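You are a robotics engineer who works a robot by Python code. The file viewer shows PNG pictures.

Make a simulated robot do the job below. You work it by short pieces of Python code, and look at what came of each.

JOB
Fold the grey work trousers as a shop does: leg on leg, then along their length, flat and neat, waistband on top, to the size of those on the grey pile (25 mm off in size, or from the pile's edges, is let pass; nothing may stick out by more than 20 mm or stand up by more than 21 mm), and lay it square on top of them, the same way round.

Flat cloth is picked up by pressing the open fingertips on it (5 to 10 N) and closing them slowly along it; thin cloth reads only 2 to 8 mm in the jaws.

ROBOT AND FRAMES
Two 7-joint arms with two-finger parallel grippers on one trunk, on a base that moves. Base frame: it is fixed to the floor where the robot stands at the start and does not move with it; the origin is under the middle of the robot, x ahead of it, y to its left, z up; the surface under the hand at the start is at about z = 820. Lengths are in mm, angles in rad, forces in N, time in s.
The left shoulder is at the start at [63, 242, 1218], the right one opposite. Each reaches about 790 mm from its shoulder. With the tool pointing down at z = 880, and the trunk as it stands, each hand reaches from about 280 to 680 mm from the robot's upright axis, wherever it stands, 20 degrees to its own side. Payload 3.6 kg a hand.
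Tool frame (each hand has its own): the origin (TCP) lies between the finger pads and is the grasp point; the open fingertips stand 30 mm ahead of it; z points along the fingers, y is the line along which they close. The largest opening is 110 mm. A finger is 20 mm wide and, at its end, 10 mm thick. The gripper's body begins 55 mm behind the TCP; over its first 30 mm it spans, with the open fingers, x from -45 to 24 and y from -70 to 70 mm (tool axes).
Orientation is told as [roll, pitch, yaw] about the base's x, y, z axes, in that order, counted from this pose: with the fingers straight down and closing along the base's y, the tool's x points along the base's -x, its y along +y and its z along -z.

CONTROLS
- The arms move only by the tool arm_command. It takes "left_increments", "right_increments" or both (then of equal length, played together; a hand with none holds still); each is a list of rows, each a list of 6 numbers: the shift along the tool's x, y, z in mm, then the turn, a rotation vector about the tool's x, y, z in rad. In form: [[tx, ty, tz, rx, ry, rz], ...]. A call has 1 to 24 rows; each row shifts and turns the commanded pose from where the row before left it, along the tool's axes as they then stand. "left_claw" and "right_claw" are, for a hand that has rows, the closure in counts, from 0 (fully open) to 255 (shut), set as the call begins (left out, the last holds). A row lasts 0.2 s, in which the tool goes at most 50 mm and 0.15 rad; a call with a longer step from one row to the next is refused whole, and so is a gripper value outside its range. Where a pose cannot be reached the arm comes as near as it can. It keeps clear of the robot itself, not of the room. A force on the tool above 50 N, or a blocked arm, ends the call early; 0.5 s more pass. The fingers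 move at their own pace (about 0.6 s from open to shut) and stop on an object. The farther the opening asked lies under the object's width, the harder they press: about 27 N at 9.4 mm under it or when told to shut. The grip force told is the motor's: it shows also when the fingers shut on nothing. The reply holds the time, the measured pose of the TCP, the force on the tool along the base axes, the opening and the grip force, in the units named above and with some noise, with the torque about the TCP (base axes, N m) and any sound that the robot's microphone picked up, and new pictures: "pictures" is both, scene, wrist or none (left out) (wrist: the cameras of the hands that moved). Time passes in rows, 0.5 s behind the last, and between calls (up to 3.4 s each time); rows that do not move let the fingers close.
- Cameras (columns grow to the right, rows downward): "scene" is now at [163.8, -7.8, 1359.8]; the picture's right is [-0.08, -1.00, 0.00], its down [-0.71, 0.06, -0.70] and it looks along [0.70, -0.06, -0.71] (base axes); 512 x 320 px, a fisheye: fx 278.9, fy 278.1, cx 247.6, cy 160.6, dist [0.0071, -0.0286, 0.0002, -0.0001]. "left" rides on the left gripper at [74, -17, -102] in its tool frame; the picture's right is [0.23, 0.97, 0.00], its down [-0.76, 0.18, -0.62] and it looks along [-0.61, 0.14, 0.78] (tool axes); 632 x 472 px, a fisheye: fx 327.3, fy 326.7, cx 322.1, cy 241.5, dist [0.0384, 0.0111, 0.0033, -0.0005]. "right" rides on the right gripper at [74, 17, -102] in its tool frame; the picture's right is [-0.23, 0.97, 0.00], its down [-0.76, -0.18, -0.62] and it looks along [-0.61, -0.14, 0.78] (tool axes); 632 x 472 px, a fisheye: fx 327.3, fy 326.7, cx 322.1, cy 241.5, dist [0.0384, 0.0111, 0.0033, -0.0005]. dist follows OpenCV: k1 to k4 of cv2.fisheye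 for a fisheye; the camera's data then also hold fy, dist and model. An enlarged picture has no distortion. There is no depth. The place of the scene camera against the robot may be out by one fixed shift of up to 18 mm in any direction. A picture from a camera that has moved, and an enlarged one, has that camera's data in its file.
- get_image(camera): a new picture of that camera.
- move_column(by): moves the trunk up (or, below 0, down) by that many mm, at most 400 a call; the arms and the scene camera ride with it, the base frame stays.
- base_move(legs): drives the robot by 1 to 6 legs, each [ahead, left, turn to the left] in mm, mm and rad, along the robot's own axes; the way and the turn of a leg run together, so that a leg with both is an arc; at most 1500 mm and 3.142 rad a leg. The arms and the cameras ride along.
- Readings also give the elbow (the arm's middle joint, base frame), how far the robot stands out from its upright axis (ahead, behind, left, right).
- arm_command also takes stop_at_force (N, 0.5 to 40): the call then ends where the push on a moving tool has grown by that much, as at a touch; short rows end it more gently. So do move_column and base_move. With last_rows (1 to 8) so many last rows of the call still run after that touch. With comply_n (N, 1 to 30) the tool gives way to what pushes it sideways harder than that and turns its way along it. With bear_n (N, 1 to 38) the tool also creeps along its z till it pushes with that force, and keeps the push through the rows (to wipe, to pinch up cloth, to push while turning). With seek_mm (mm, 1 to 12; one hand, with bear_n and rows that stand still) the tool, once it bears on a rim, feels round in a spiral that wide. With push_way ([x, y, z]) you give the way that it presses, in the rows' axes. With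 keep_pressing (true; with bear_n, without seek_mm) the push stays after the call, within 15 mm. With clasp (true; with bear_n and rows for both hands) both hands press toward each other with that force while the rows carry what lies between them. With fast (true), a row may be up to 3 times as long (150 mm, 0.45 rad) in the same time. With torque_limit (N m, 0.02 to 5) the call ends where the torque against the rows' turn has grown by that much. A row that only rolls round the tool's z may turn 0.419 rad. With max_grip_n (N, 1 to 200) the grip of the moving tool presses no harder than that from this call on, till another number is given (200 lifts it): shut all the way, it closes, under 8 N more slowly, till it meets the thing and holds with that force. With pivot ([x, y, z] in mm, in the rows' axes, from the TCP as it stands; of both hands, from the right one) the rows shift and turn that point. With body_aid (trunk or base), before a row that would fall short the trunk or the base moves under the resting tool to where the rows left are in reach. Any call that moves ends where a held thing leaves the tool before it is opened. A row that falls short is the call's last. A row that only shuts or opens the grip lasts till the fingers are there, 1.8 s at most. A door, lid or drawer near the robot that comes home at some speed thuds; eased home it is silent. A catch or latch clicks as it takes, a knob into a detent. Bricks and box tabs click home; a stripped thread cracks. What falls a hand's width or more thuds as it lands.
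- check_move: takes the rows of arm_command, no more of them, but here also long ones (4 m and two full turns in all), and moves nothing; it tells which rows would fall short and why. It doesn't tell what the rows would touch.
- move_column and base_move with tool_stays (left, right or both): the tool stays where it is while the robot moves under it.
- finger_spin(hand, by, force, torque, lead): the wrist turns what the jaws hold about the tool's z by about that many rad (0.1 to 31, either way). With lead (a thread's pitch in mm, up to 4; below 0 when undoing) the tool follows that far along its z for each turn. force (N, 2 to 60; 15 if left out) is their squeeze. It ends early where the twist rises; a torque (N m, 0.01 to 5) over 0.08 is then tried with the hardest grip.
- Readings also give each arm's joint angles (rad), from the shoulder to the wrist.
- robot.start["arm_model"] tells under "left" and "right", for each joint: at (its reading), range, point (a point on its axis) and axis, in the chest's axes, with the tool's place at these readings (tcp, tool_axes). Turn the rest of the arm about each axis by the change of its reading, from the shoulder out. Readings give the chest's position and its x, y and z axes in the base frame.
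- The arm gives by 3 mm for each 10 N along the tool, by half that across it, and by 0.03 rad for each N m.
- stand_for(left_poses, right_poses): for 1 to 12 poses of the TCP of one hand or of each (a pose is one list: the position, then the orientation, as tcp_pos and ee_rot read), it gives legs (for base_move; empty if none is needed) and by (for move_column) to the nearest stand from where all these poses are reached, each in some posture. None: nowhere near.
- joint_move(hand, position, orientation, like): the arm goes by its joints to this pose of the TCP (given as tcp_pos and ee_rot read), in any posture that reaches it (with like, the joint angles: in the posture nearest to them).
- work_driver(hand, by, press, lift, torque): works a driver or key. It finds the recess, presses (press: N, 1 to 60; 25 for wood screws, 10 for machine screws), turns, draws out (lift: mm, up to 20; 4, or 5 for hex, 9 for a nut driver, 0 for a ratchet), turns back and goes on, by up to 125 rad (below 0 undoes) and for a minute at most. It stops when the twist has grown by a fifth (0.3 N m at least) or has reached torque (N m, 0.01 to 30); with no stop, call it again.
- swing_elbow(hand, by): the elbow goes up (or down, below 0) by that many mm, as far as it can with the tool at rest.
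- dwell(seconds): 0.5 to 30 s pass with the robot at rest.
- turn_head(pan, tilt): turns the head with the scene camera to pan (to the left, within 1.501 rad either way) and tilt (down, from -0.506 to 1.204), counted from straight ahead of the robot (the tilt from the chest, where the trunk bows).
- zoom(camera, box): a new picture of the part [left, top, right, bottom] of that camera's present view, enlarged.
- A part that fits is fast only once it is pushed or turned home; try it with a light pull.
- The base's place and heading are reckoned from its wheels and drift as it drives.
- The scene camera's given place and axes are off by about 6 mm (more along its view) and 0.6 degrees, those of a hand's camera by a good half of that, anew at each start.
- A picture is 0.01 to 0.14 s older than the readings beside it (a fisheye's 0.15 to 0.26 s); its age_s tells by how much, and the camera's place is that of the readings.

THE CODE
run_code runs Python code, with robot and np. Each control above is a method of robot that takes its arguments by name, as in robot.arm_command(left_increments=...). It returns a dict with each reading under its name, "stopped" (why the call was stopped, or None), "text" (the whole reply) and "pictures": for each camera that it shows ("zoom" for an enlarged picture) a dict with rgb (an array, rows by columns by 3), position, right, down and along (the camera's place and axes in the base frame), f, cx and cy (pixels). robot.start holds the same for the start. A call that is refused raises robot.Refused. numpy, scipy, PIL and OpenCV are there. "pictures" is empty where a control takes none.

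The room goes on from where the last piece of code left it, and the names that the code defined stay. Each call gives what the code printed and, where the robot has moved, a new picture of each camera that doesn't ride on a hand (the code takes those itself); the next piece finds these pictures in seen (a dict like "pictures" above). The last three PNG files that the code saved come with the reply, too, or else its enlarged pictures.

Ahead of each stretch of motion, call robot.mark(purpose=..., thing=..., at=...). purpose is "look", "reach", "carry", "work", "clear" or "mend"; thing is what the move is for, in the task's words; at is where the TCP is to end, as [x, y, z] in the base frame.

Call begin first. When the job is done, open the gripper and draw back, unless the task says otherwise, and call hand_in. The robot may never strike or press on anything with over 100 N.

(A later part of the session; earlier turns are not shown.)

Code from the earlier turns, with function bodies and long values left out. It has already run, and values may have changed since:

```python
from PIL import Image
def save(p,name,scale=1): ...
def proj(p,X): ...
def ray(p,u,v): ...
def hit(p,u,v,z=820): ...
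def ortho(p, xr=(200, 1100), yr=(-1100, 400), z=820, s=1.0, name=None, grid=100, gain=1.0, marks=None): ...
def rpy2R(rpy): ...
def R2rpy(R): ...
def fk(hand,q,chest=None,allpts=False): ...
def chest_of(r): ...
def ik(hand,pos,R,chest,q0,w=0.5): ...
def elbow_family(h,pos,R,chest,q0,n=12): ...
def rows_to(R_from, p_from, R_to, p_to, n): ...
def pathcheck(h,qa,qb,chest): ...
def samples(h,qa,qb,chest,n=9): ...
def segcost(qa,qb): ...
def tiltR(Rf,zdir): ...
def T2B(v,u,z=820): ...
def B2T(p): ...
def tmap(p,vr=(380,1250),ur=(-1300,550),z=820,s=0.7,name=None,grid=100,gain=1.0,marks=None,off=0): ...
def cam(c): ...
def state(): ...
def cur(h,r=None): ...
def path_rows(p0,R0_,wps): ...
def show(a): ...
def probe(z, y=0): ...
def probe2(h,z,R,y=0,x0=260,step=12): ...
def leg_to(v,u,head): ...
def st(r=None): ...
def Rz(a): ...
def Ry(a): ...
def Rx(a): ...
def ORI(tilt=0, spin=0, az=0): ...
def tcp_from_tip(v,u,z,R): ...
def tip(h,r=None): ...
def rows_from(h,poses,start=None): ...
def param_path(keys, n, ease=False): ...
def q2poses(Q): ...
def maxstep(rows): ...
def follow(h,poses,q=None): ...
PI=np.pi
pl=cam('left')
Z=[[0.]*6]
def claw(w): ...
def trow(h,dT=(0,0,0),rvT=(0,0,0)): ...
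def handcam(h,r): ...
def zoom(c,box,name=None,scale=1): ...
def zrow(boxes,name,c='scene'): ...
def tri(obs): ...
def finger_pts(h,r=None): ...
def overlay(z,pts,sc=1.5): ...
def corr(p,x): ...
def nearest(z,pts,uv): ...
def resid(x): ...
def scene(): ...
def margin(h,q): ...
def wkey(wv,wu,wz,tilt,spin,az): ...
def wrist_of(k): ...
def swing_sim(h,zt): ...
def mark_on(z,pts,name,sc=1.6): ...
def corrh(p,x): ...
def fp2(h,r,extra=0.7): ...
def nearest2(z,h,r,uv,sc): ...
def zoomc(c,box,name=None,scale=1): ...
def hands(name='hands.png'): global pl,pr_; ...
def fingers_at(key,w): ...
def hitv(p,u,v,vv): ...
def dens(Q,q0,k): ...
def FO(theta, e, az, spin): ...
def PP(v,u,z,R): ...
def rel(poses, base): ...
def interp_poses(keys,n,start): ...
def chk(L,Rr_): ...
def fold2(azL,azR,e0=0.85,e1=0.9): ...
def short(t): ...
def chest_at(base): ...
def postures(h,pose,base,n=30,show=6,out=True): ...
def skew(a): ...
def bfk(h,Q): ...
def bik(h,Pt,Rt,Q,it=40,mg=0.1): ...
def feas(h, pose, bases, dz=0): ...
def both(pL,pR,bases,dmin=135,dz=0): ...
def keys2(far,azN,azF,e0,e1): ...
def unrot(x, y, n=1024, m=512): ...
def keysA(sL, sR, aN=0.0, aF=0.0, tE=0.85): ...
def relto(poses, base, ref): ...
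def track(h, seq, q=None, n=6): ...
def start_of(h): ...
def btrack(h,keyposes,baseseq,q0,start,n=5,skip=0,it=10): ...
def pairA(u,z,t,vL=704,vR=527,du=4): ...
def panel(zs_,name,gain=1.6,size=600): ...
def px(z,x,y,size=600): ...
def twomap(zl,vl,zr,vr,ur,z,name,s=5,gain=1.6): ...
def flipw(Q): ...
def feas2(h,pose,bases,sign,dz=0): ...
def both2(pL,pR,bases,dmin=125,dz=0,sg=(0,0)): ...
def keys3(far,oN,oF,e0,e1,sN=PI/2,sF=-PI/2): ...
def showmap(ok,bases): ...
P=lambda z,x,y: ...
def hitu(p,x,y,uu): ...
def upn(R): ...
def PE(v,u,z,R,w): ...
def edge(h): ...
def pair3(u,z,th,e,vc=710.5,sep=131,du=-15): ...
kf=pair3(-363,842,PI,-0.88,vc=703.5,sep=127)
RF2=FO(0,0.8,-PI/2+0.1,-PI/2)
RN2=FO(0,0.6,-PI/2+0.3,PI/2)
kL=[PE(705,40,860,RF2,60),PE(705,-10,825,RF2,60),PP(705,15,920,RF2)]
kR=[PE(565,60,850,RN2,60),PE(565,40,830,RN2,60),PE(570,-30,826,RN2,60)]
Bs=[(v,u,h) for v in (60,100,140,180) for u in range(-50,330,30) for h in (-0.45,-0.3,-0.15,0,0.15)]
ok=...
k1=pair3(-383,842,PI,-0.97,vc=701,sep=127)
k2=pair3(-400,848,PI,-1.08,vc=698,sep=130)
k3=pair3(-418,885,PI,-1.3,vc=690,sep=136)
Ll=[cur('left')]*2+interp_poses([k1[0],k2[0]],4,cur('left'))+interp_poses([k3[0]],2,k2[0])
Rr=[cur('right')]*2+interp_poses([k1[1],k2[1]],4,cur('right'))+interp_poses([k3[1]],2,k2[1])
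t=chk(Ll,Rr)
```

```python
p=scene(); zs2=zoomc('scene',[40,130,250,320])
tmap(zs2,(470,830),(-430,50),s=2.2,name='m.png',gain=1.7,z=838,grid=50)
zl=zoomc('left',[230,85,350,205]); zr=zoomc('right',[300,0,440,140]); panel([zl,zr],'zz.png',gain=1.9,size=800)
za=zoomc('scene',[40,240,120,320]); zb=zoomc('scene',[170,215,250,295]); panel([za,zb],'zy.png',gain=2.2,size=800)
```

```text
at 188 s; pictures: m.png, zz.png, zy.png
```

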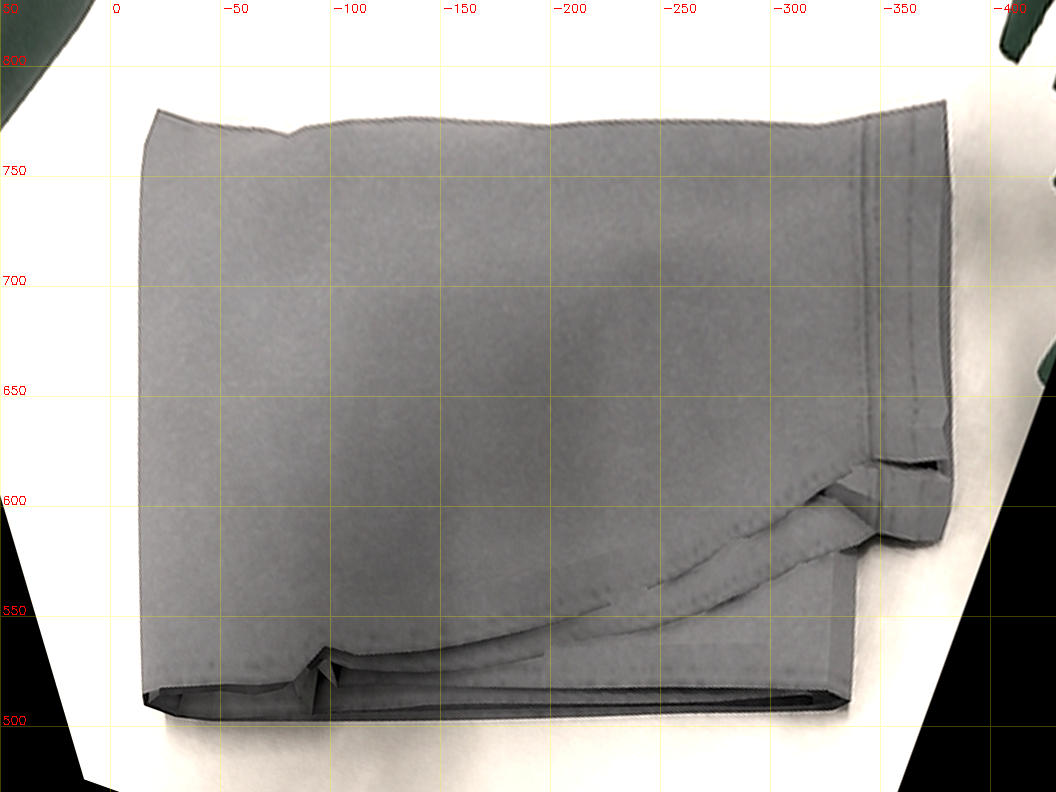

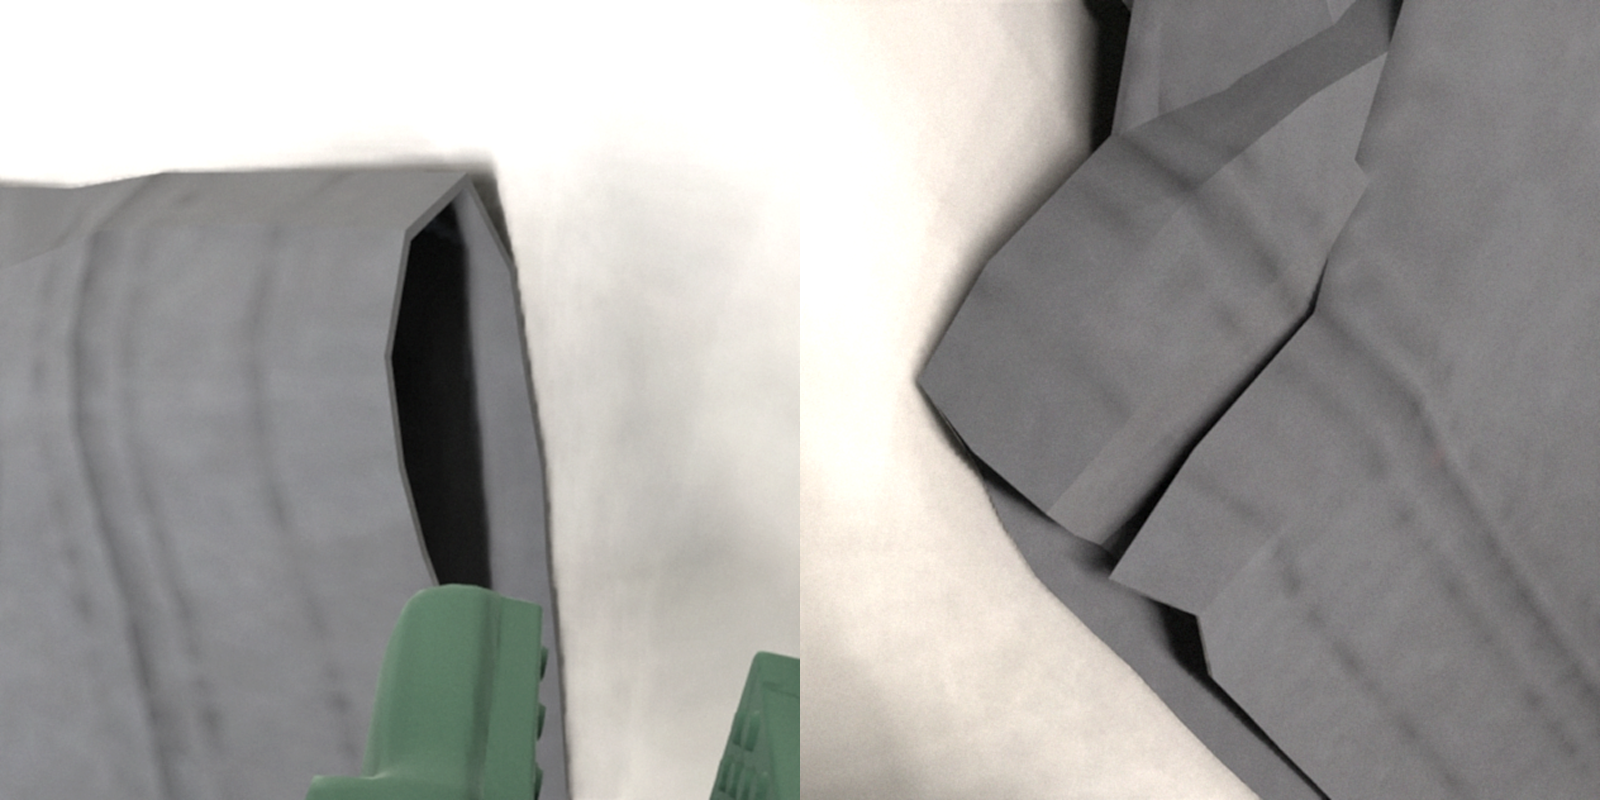

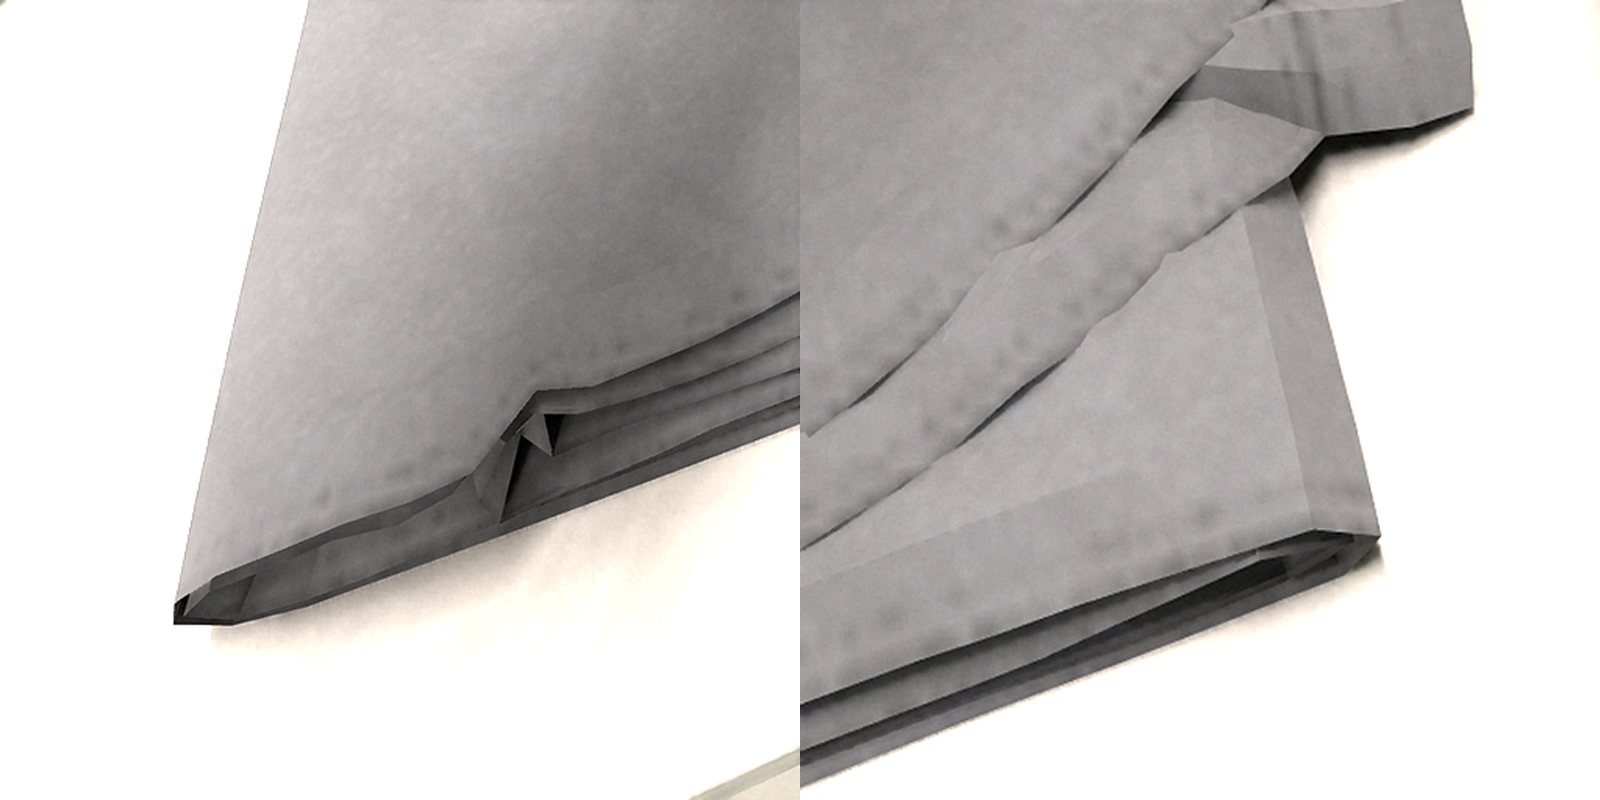

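```python
P5=(160,160,-0.1)
hovL=PE(705,45,880,RF2,56); hovR=PE(560,60,885,RN2,56)
hl,hr=rel([hovL],P5)[0],rel([hovR],P5)[0]
print(B2T(hl[0]+30*hl[1][:,2]).round(),B2T(hr[0]+30*hr[1][:,2]).round())
def midp(a,b,dz): m=interp_poses([b],2,a)[0]; return (m[0]+[0,0,dz],m[1])
Ll=interp_poses([midp(cur('left'),hl,10),hl],12,cur('left')); Rr=interp_poses([midp(cur('right'),hr,10),hr],12,cur('right'))
t=chk(Ll+rel(kL[1:],P5),Rr+rel(kR[1:],P5)); print(short(t)[:300],maxstep(rows_from('left',Ll)),maxstep(rows_from('right',Rr)))
if 'every row' in t:
    robot.mark(purpose='reach',thing='closed fold of the folded trousers',at=hovL[0].tolist())
    last=robot.arm_command(left_increments=rows_from('left',Ll),right_increments=rows_from('right',Rr),left_claw=claw(56),right_claw=claw(56)); st()
    if last['stopped'] is None:
        last=robot.base_move(legs=[leg_to(*P5)]); st(); print(edge('left'),edge('right')); hands()
```

```text
[ 678. -504.  900.] [ 544. -451.  908.]
every row is in reach (np.float64(8.6), np.float64(0.088)) (np.float64(6.8), np.float64(0.116))
t 190.7 stopped None base [ 178. -244.] -0.339 chest z 1138.9
  left [ 681.6 -483.5  921.3] F [0.4, -0.1, 0.1] T [0.0, 0.02, -0.05] w 56.4 g 0.1 q [1.251, 0.286, -1.086, 1.531, -2.211, 1.302, 0.862] el [625. -79. 996.]
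  right [ 542.6 -426.2  925.4] F [-0.2, 1.0, -1.0] T [-0.2, 0.0, 0.02] w 55.8 g 0.1 q [2.098, -0.295, -2.168, 1.742, 2.566, -2.304, 2.297] el [ 487. -489. 1215.]
t 193.8 stopped None base [168. 158.] -0.113 chest z 1138.9
  left [708.7  43.2 921.6] F [0.5, 0.0, 0.5] T [0.02, 0.03, -0.06] w 56.4 g 0.1 q [1.251, 0.286, -1.086, 1.532, -2.213, 1.302, 0.864] el [562. 424. 996.]
  right [560.6  67.2 925.3] F [-0.5, 0.9, -1.0] T [-0.19, -0.04, 0.03] w 55.8 g 0.0 q [2.098, -0.295, -2.168, 1.74, 2.566, -2.302, 2.297] el [ 520.   -7. 1215.]
[708.7  42.5 880.4] [563.1  58.5 885.3]
at 194 s; pictures: scene, hands.png
```

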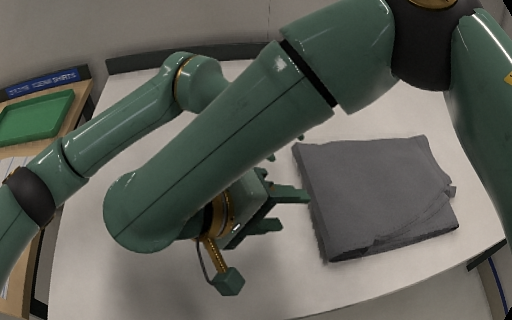

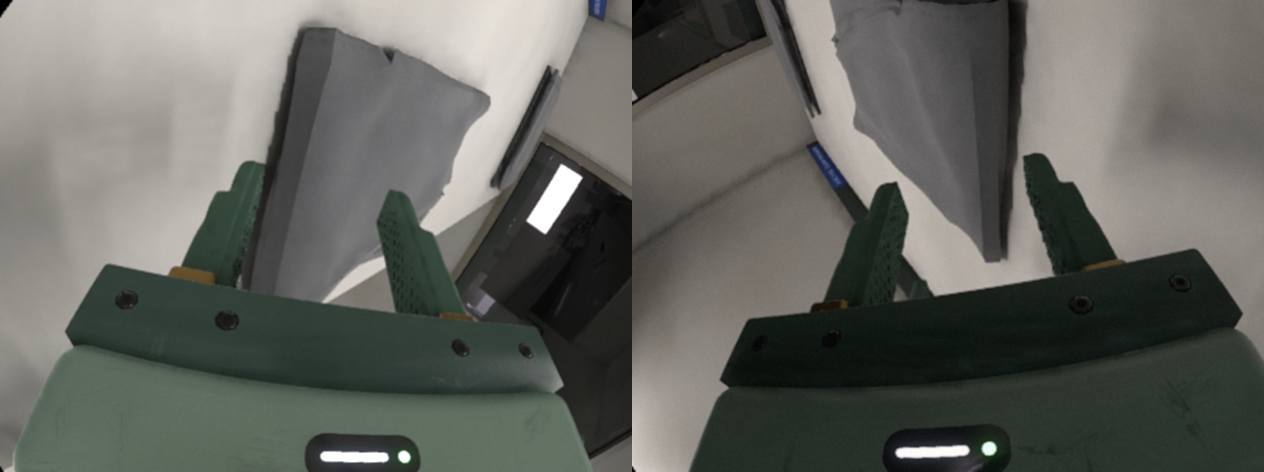

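```python
zl=zoomc('left',[280,0,400,120]); zr=zoomc('right',[310,190,400,280]); zs=zoomc('scene',[275,120,345,190]); panel([zl,zr,zs],'zz.png',gain=2.0,size=600)
zs3=zoomc('scene',[280,120,470,280]); tmap(zs3,(470,830),(-430,50),s=2.2,name='m.png',gain=1.7,z=840,grid=50);
```

```text
at 194 s; pictures: zz.png, m.png
```

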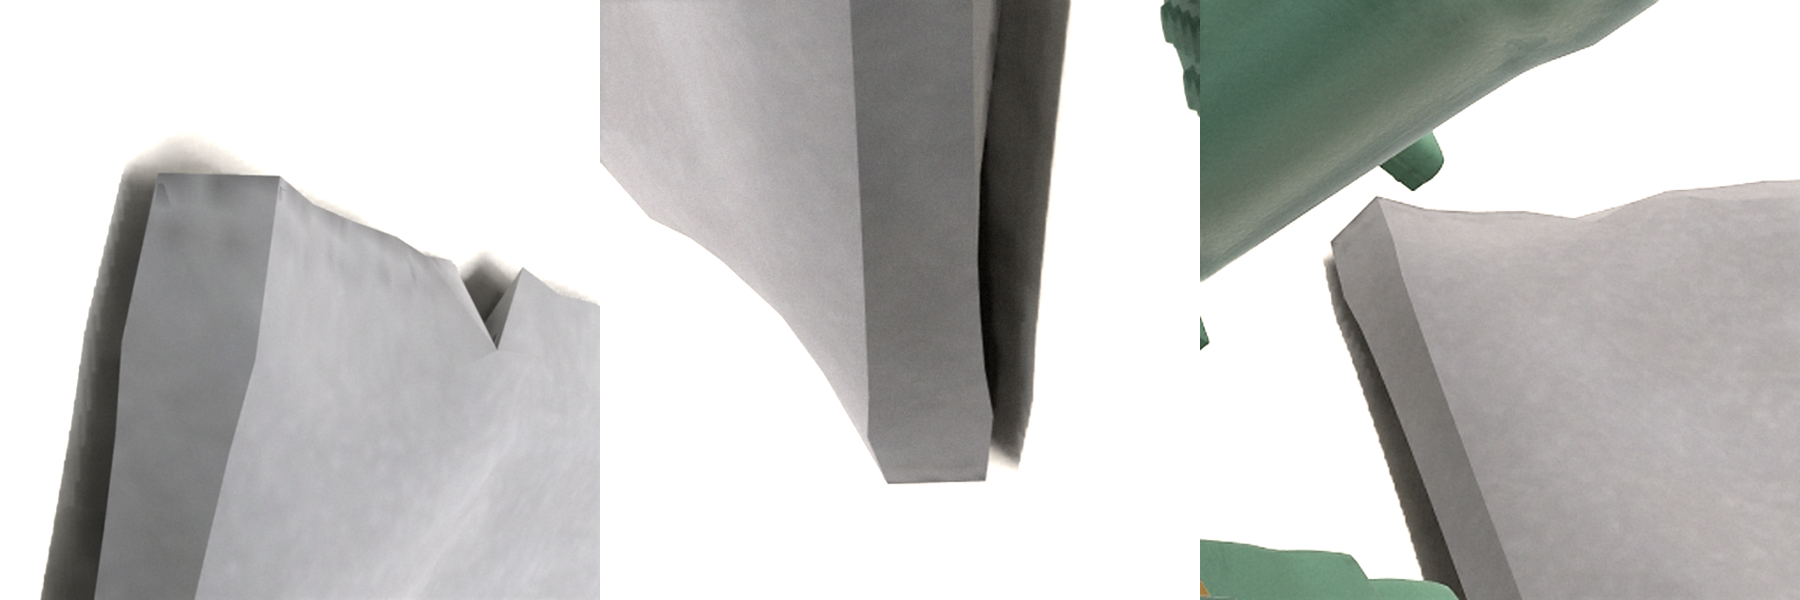

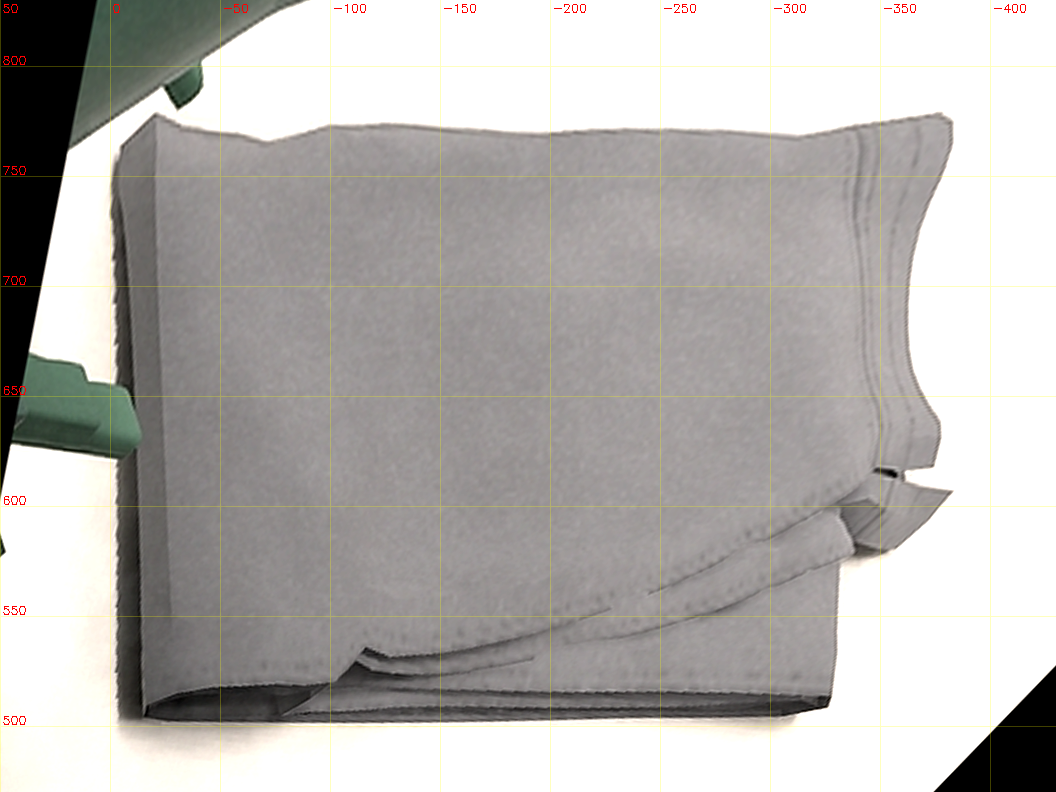

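```python
print('lower',tri([px(zl,158,174),px(zr,385,480),px(zs,131,241)]),tri([px(zl,158,174),px(zs,131,241)]))
print('upper',tri([px(zl,280,177),px(zr,289,483),px(zs,178,197)]),tri([px(zl,280,177),px(zs,178,197)]))
print('lower2',tri([px(zl,121,350),px(zr,393,415),px(zs,147,303)]))
for z in (828,833,838): print(z,[B2T(hit(pl,*xy,z)).round() for xy in [(290,100),(268,195),(250,280)]])
```

```text
lower (array([780.4, -13.2, 818.8]), array([0.6, 2. , 2.4])) (array([779.9, -11. , 822. ]), array([0.3, 0.3]))
upper (array([785.2, -25.8, 830.3]), array([0.8, 1.9, 2.1])) (array([784.6, -23.7, 833.2]), array([0.1, 0.1]))
lower2 (array([757.1, -11.8, 820.2]), array([0.6, 1.5, 1.6]))
828 [array([734.,  -8., 828.]), array([664., -10., 828.]), array([578., -12., 828.])]
833 [array([735.,  -4., 833.]), array([668.,  -6., 833.]), array([585.,  -7., 833.])]
838 [array([737.,   1., 838.]), array([671.,  -1., 838.]), array([591.,  -2., 838.])]
at 194 s; pictures: none, as the robot has not moved
```

```python
zr=zoomc('right',[300,0,440,140]); zs=zoomc('scene',[305,215,365,275]); zl=zoomc('left',[210,170,340,300]); panel([zr,zs,zl],'zz.png',gain=2.2,size=600)
print(B2T(zr['position']),B2T(zs['position']),B2T(zl['position']))
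```

```text
[465.1484328  133.17438353 971.62389176] [ 369.93322025  138.43026545 1262.88897272] [775.38778968 132.3241043  979.8072675 ]
at 194 s; pictures: zz.png
```

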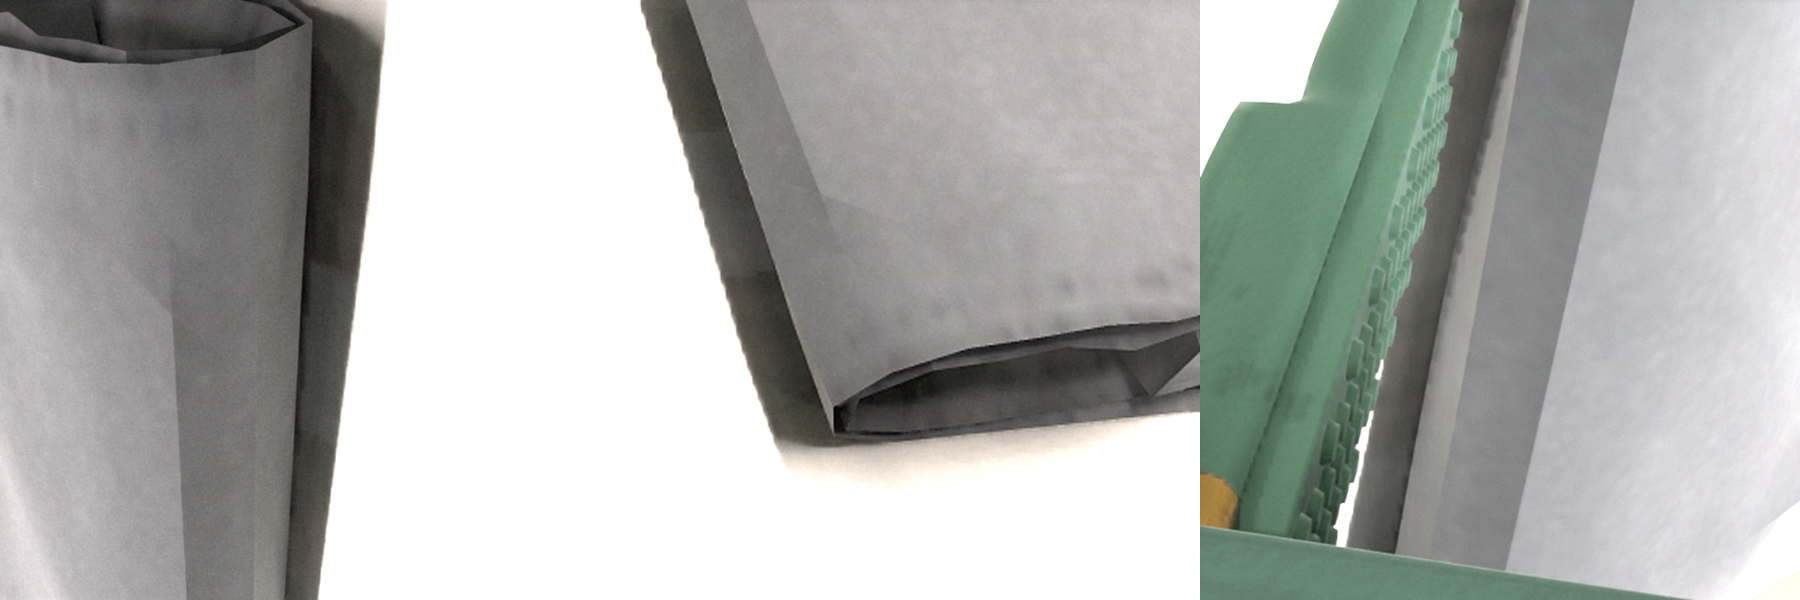

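```python
print('nose low',tri([px(zr,311,20),px(zs,234,432)]),'nose up',tri([px(zr,258,48),px(zs,234,405)]),'top',tri([px(zr,175,60),px(zs,290,372)]),'top2',tri([px(zr,80,62),px(zs,372,347)]))
print('kink',tri([px(zr,172,310),px(zs,222,196)]))
# height of the lowest visible edge along the fold: right-camera silhouette against scene's nose line
def line_plane(a,b):
    n=np.cross(ray(*a),ray(*b)); return n/np.linalg.norm(n),a[0]['position']
n,o=line_plane(px(zs,234,420),px(zs,90,0))
for xy in [(311,20),(303,300),(287,595)]:
    d=ray(*px(zr,*xy)); s=(o-zr['position'])@n/(d@n); print('low edge',B2T(zr['position']+s*d).round())
for xy in [(255,60),(254,300),(253,595)]:
    d=ray(*px(zr,*xy)); s=(o-zr['position'])@n/(d@n); print('nose',B2T(zr['position']+s*d).round())
```

```text
nose low (array([507.5, -21. , 824. ]), array([2.3, 2.3])) nose up (array([508.2, -17.7, 837.9]), array([2.1, 2.1])) top (array([509.6, -26.7, 847.1]), array([2.4, 2.4])) top2 (array([509.8, -39.9, 856.1]), array([2., 2.]))
kink (array([544.5, -24.9, 849. ]), array([2.2, 2.2]))
low edge [506. -24. 821.]
low edge [549. -24. 816.]
low edge [618. -24. 813.]
nose [507. -17. 838.]
nose [542. -17. 836.]
nose [607. -17. 831.]
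at 194 s; pictures: none, as the robot has not moved
```

```python
RN3=FO(0,0.62,-PI/2+0.38,PI/2); RF3=FO(0,0.58,-PI/2-0.02,-PI/2)
kR=[PE(590,25,845,RN3,42),PE(606,-2,827,RN3,42),PE(612,-24,826.5,RN3,42)]; kL=[PE(722,42,855,RF3,56),PE(722,35,838,RF3,56)]
Rr=interp_poses(kR[:2],5,cur('right'))+interp_poses(kR[2:],3,kR[1]); Ll=interp_poses(kL,8,cur('left'))
upR=PP(612,-5,915,RN3); dL=PE(712,-50,827,RF3,56)
t=chk(Ll+[kL[1],dL],Rr+[upR,upR]); print(short(t)[:400],maxstep(rows_from('left',Ll)),maxstep(rows_from('right',Rr)))
if 'every row' in t:
    robot.mark(purpose='reach',thing='closed fold of the folded trousers',at=kR[-1][0].tolist())
    last=robot.arm_command(left_increments=rows_from('left',Ll)+Z,right_increments=rows_from('right',Rr)+Z,right_claw=claw(42)); st(); print(edge('left'),edge('right')); hands()
    zr=zoomc('right',[220,60,440,280]); zs=zoomc('scene',[250,160,370,280]); panel([zr,zs],'zz.png',gain=2.0,size=800)
```

```text
every row is in reach (np.float64(12.5), np.float64(0.038)) (np.float64(19.3), np.float64(0.028))
t 196.0 stopped None base [168. 158.] -0.113 chest z 1138.4
  left [722.2  45.7 877.6] F [0.7, 0.2, 0.6] T [0.03, 0.02, -0.07] w 56.4 g 0.0 q [1.089, 0.267, -0.976, 1.356, -1.943, 1.141, 0.447] el [537. 423. 955.]
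  right [607.7 -12.1 861.4] F [-0.7, 1.6, -0.8] T [-0.2, -0.06, 0.02] w 41.9 g 0.4 q [1.885, -0.023, -2.239, 1.784, 2.145, -2.286, 2.169] el [ 541.  -93. 1154.]
[721.9  36.2 837.5] [612.  -23.6 826.9]
at 196 s; pictures: scene, hands.png, zz.png
```

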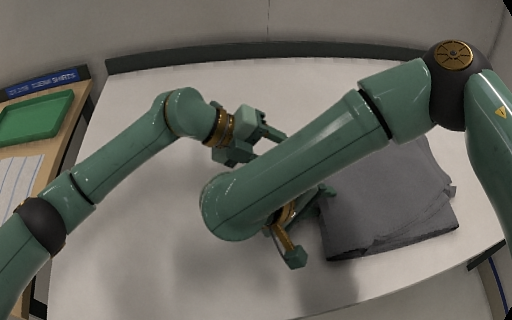

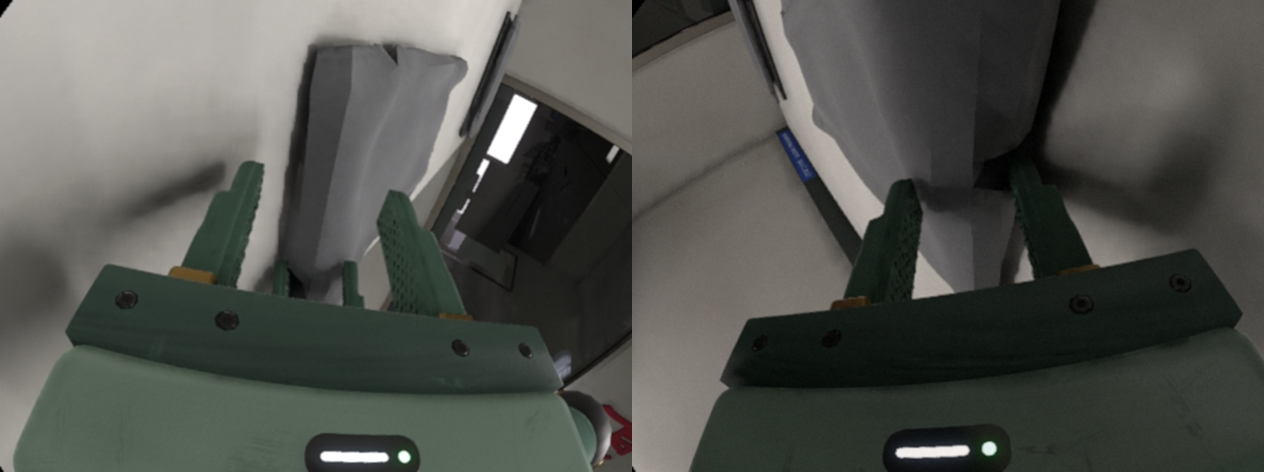

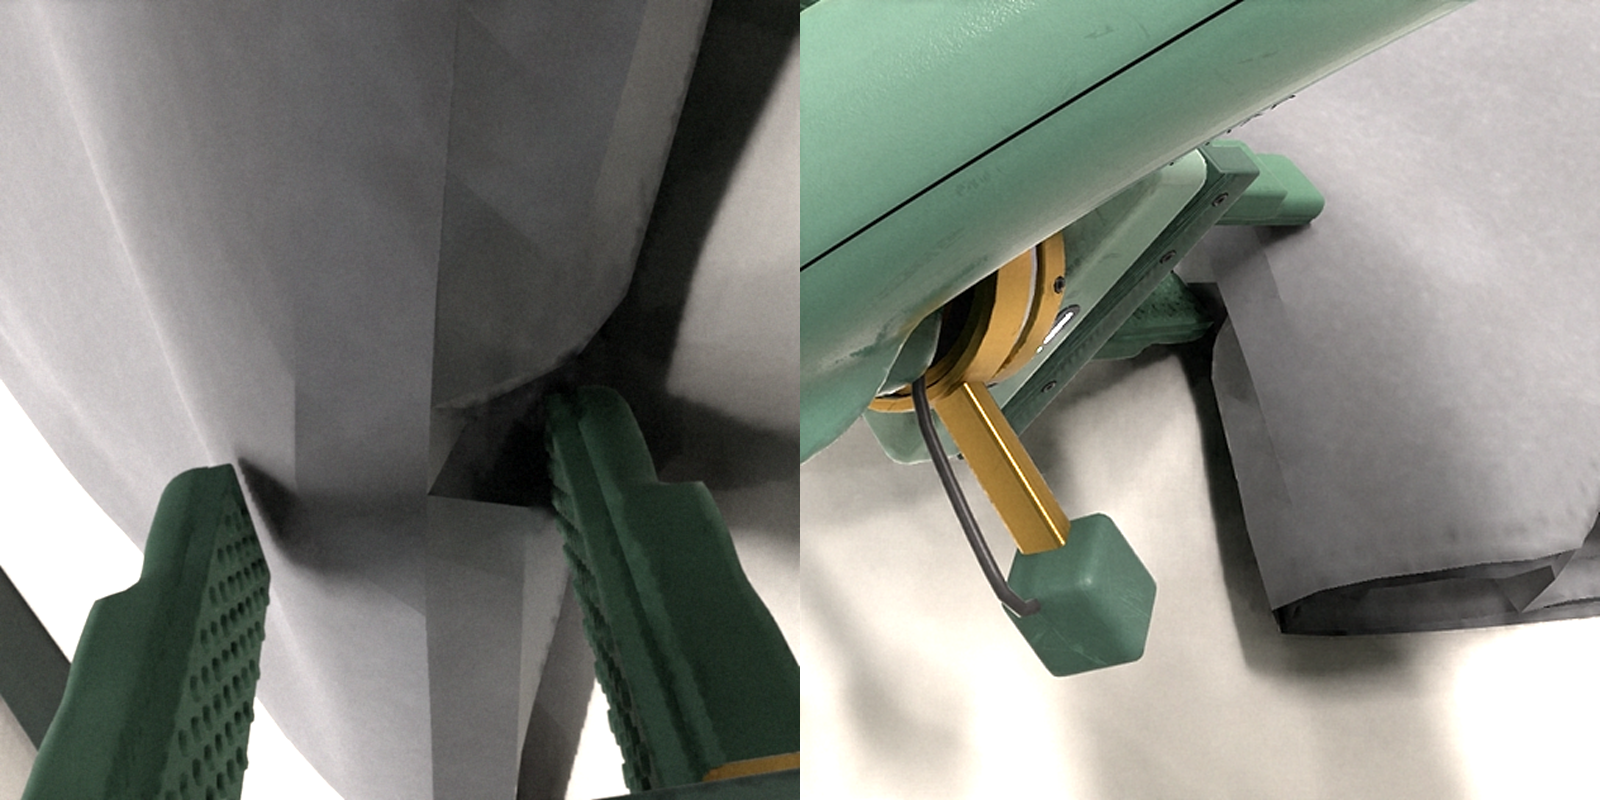

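```python
robot.mark(purpose='carry',thing='folded trousers (raise the closed fold)',at=PP(615,-12,900,RN3)[0].tolist())
last=robot.arm_command(right_increments=Z*3,right_claw=255); st(); print(tip('right'))
if last['right_width']>2.2:
    t0_=tip('right'); Rr=interp_poses([PP(t0_[0],t0_[1]+8,875,RN3),PP(t0_[0]-2,t0_[1]+22,905,RN3)],5,cur('right'))
    last=robot.arm_command(right_increments=rows_from('right',Rr)+Z); st(); print(tip('right'))
hands(); zs=zoomc('scene',[250,110,470,300],'z1.png',1.8)
```

```text
t 201.5 stopped None base [168. 158.] -0.113 chest z 1138.4
  left [722.4  45.6 877.8] F [0.5, 0.4, 0.6] T [0.01, 0.02, -0.05] w 56.4 g 0.0 q [1.089, 0.267, -0.976, 1.356, -1.943, 1.141, 0.447] el [538. 423. 955.]
  right [607.6 -12.2 861.2] F [-0.5, 1.0, -0.8] T [-0.22, -0.05, 0.01] w 8.9 g 12.2 q [1.887, -0.026, -2.243, 1.784, 2.143, -2.283, 2.173] el [ 541.  -93. 1154.]
[616.58515404 -34.89897727 843.82279313]
t 202.9 stopped None base [168. 158.] -0.113 chest z 1139.8
  left [722.3  45.6 877.9] F [0.6, 0.1, 0.5] T [0.03, 0.04, -0.07] w 56.4 g 0.1 q [1.087, 0.265, -0.976, 1.351, -1.941, 1.14, 0.442] el [537. 422. 956.]
  right [605.    9.1 922.8] F [-0.8, 0.2, -2.8] T [-0.19, -0.07, 0.04] w 8.9 g 12.3 q [2.051, -0.065, -2.18, 1.833, 2.309, -2.3, 2.154] el [ 533.  -78. 1208.]
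[614.18144893 -13.47757316 905.32514853]
at 203 s; pictures: scene, hands.png, z1.png
```

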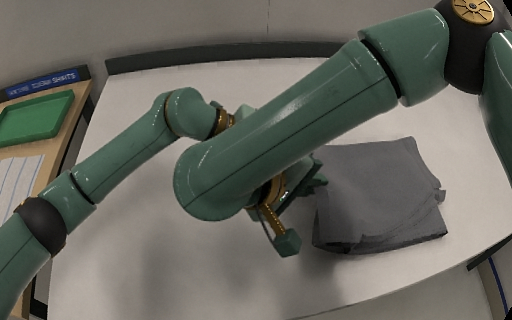

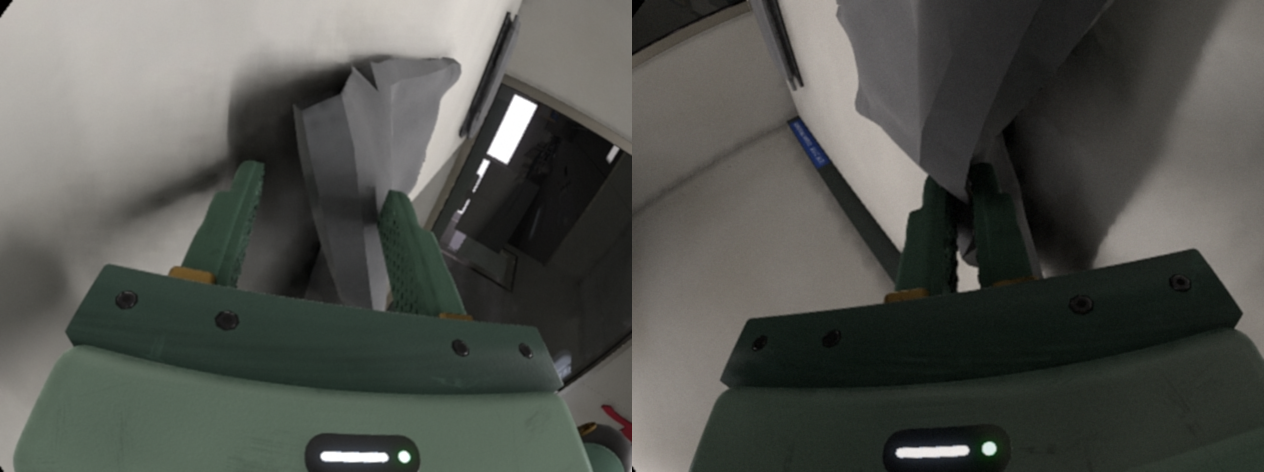

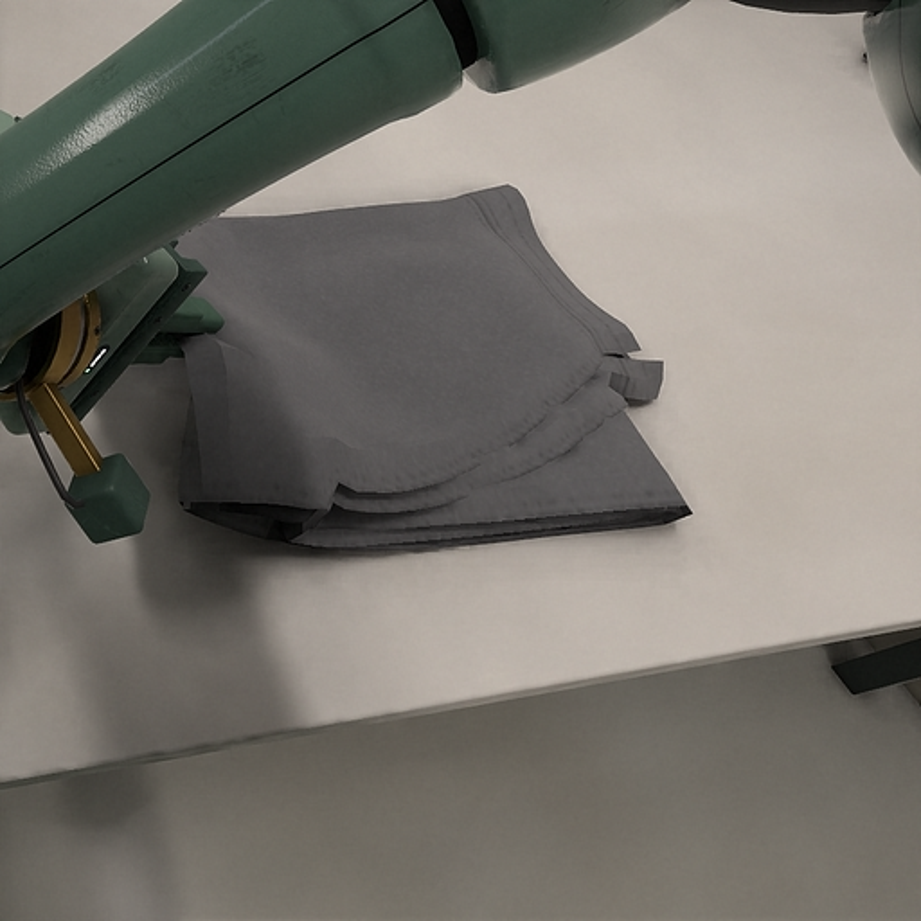

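```python
zl=zoomc('left',[220,40,440,260]); zr=zoomc('right',[290,180,410,300]); panel([zl,zr],'zz.png',gain=2.2,size=800)
o=B2T(pl['position']); print(o)
for nm,xy in [('far low',(294,106)),('far mid',(303,110)),('far up',(342,95)),('edge',(303,185)),('edge2',(322,250))]:
    d=B2T(ray(pl,*xy)); print(nm,[( (o+d*s).round().tolist(),round(np.linalg.norm(o+d*s-np.array([612,-3,912])))) for s in (130,150,170,190)])
```

```text
[798.74166316 137.32217973 916.87679765]
far low [([761.0, 35.0, 846.0], 168), ([755.0, 20.0, 835.0], 165), ([750.0, 4.0, 824.0], 164), ([744.0, -12.0, 813.0], 165)]
far mid [([760.0, 33.0, 849.0], 165), ([755.0, 17.0, 838.0], 162), ([749.0, 1.0, 828.0], 161), ([743.0, -15.0, 817.0], 162)]
far up [([769.0, 25.0, 859.0], 168), ([765.0, 7.0, 850.0], 165), ([760.0, -10.0, 841.0], 164), ([755.0, -27.0, 832.0], 166)]
edge [([734.0, 40.0, 860.0], 139), ([724.0, 25.0, 851.0], 131), ([714.0, 10.0, 842.0], 124), ([704.0, -5.0, 834.0], 121)]
edge2 [([715.0, 46.0, 878.0], 119), ([702.0, 32.0, 872.0], 104), ([689.0, 18.0, 866.0], 92), ([676.0, 3.0, 860.0], 83)]
at 203 s; pictures: zz.png
```

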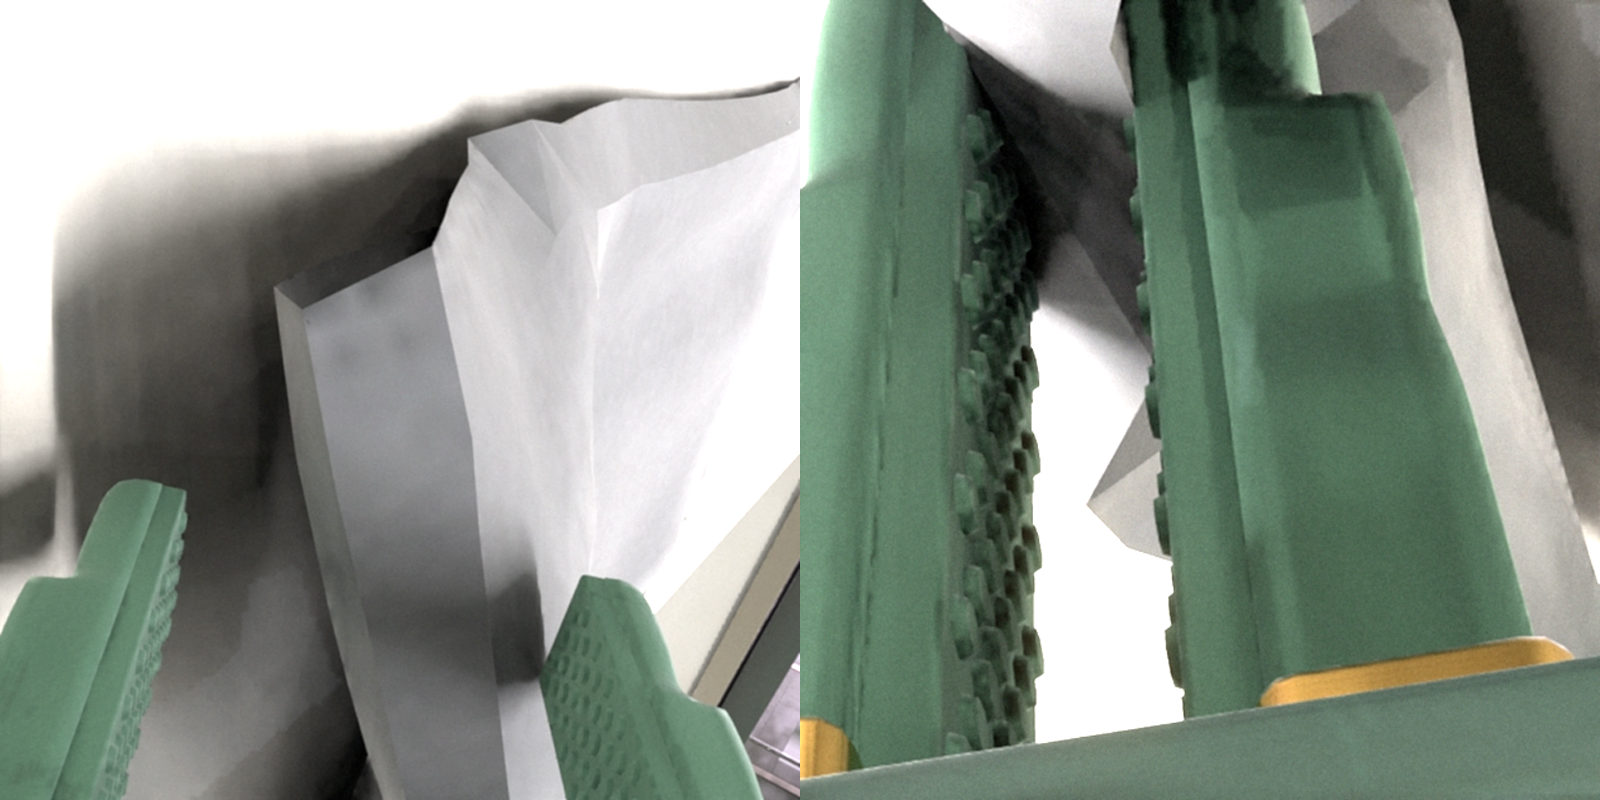

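```python
Lv={'low':(275,288),'mid':(303,308),'up':(433,245),'crotch':(470,140)}; Rv={'a':(288,503),'b':(325,547),'c':(345,400),'d':(368,560)}
for k,a in Lv.items():
    for j,b in Rv.items():
        X,r=tri([P(zl,*a),P(zr,*b)])
        if r[0]<3: print(k,j,X,r)
print(B2T(zr['position']))
zs=zoomc('scene',[290,170,400,280]); zr2=zoomc('right',[280,0,500,220]); panel([zs,zr2],'zz.png',gain=2.2,size=800)
```

```text
[504.62663642  65.02815148 970.74400136]
at 203 s; pictures: zz.png
```

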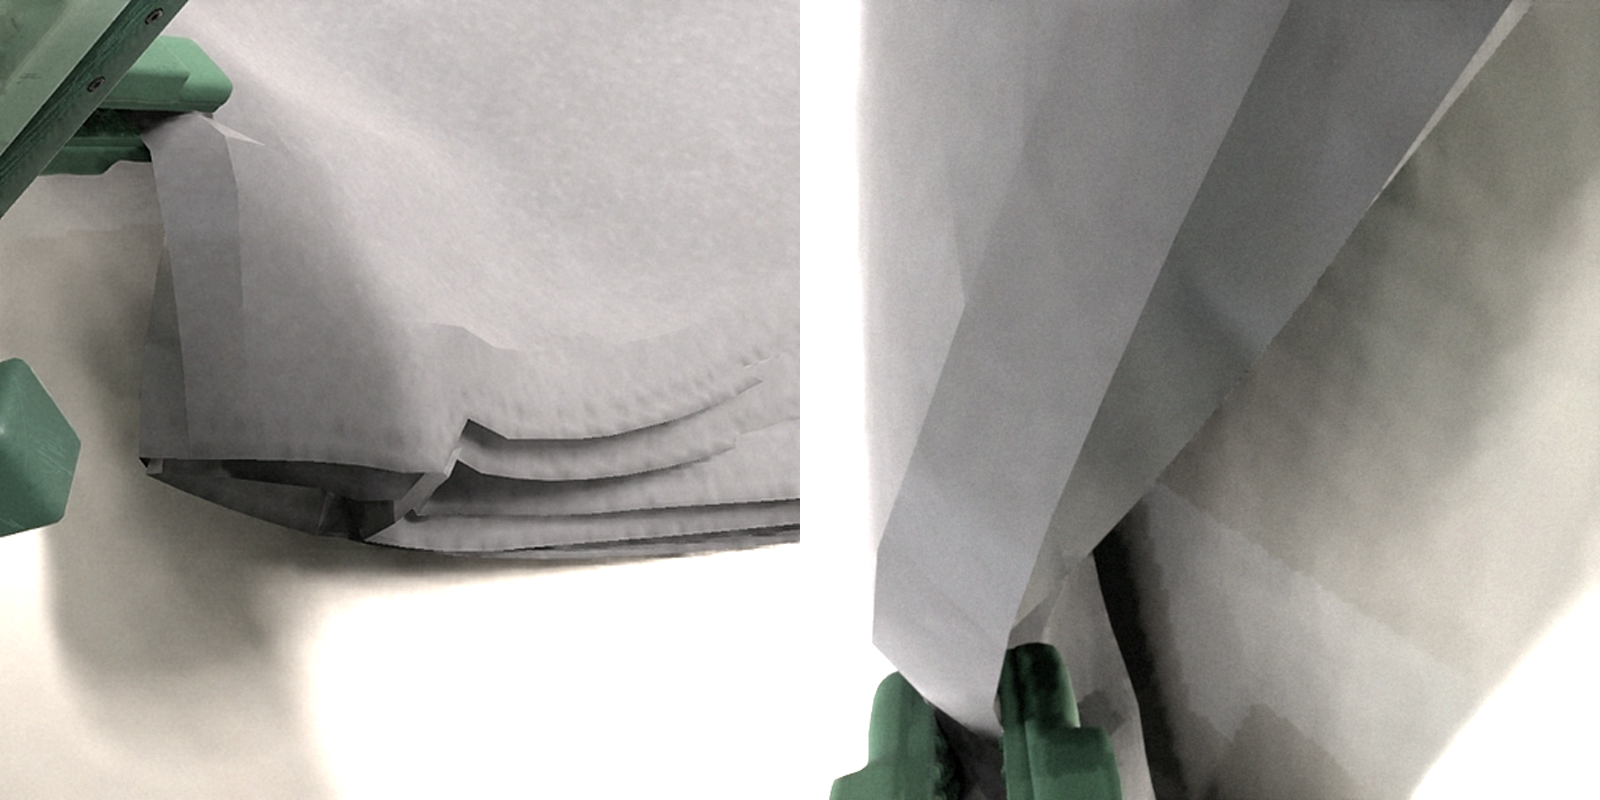

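```python
g=B2T(hit(pl,224,166,819.5)); f=np.array([722+8,36.0,838]); print('finger shadow',g.round(),'dir',((f-g)/(f[2]-g[2])).round(2))
for xy in [(235,95),(232,130),(233,160)]: print('shadow edge',B2T(hit(pl,*xy,819.5)).round())
print('contact',B2T(hit(pl,300,262,819.5)).round(),B2T(hit(pl,322,245,819.5)).round(),B2T(hit(pl,372,57,819.5)).round())
p=scene(); Image.fromarray(np.clip(pl['rgb'][20:300,120:480].astype(float)*1.5,0,255).astype(np.uint8)).resize((1080,840),Image.BICUBIC).save('c.png')
tmap(pl,(600,830),(-150,130),z=819.5,s=3.5,name='m.png',grid=20,gain=1.4);
```

```text
finger shadow [726.  44. 820.] dir [ 0.22 -0.46  1.  ]
shadow edge [759.  42. 820.]
shadow edge [743.  41. 820.]
shadow edge [727.  39. 820.]
contact [599. -52. 820.] [597. -89. 820.] [775. -81. 820.]
at 203 s; pictures: c.png, m.png
```

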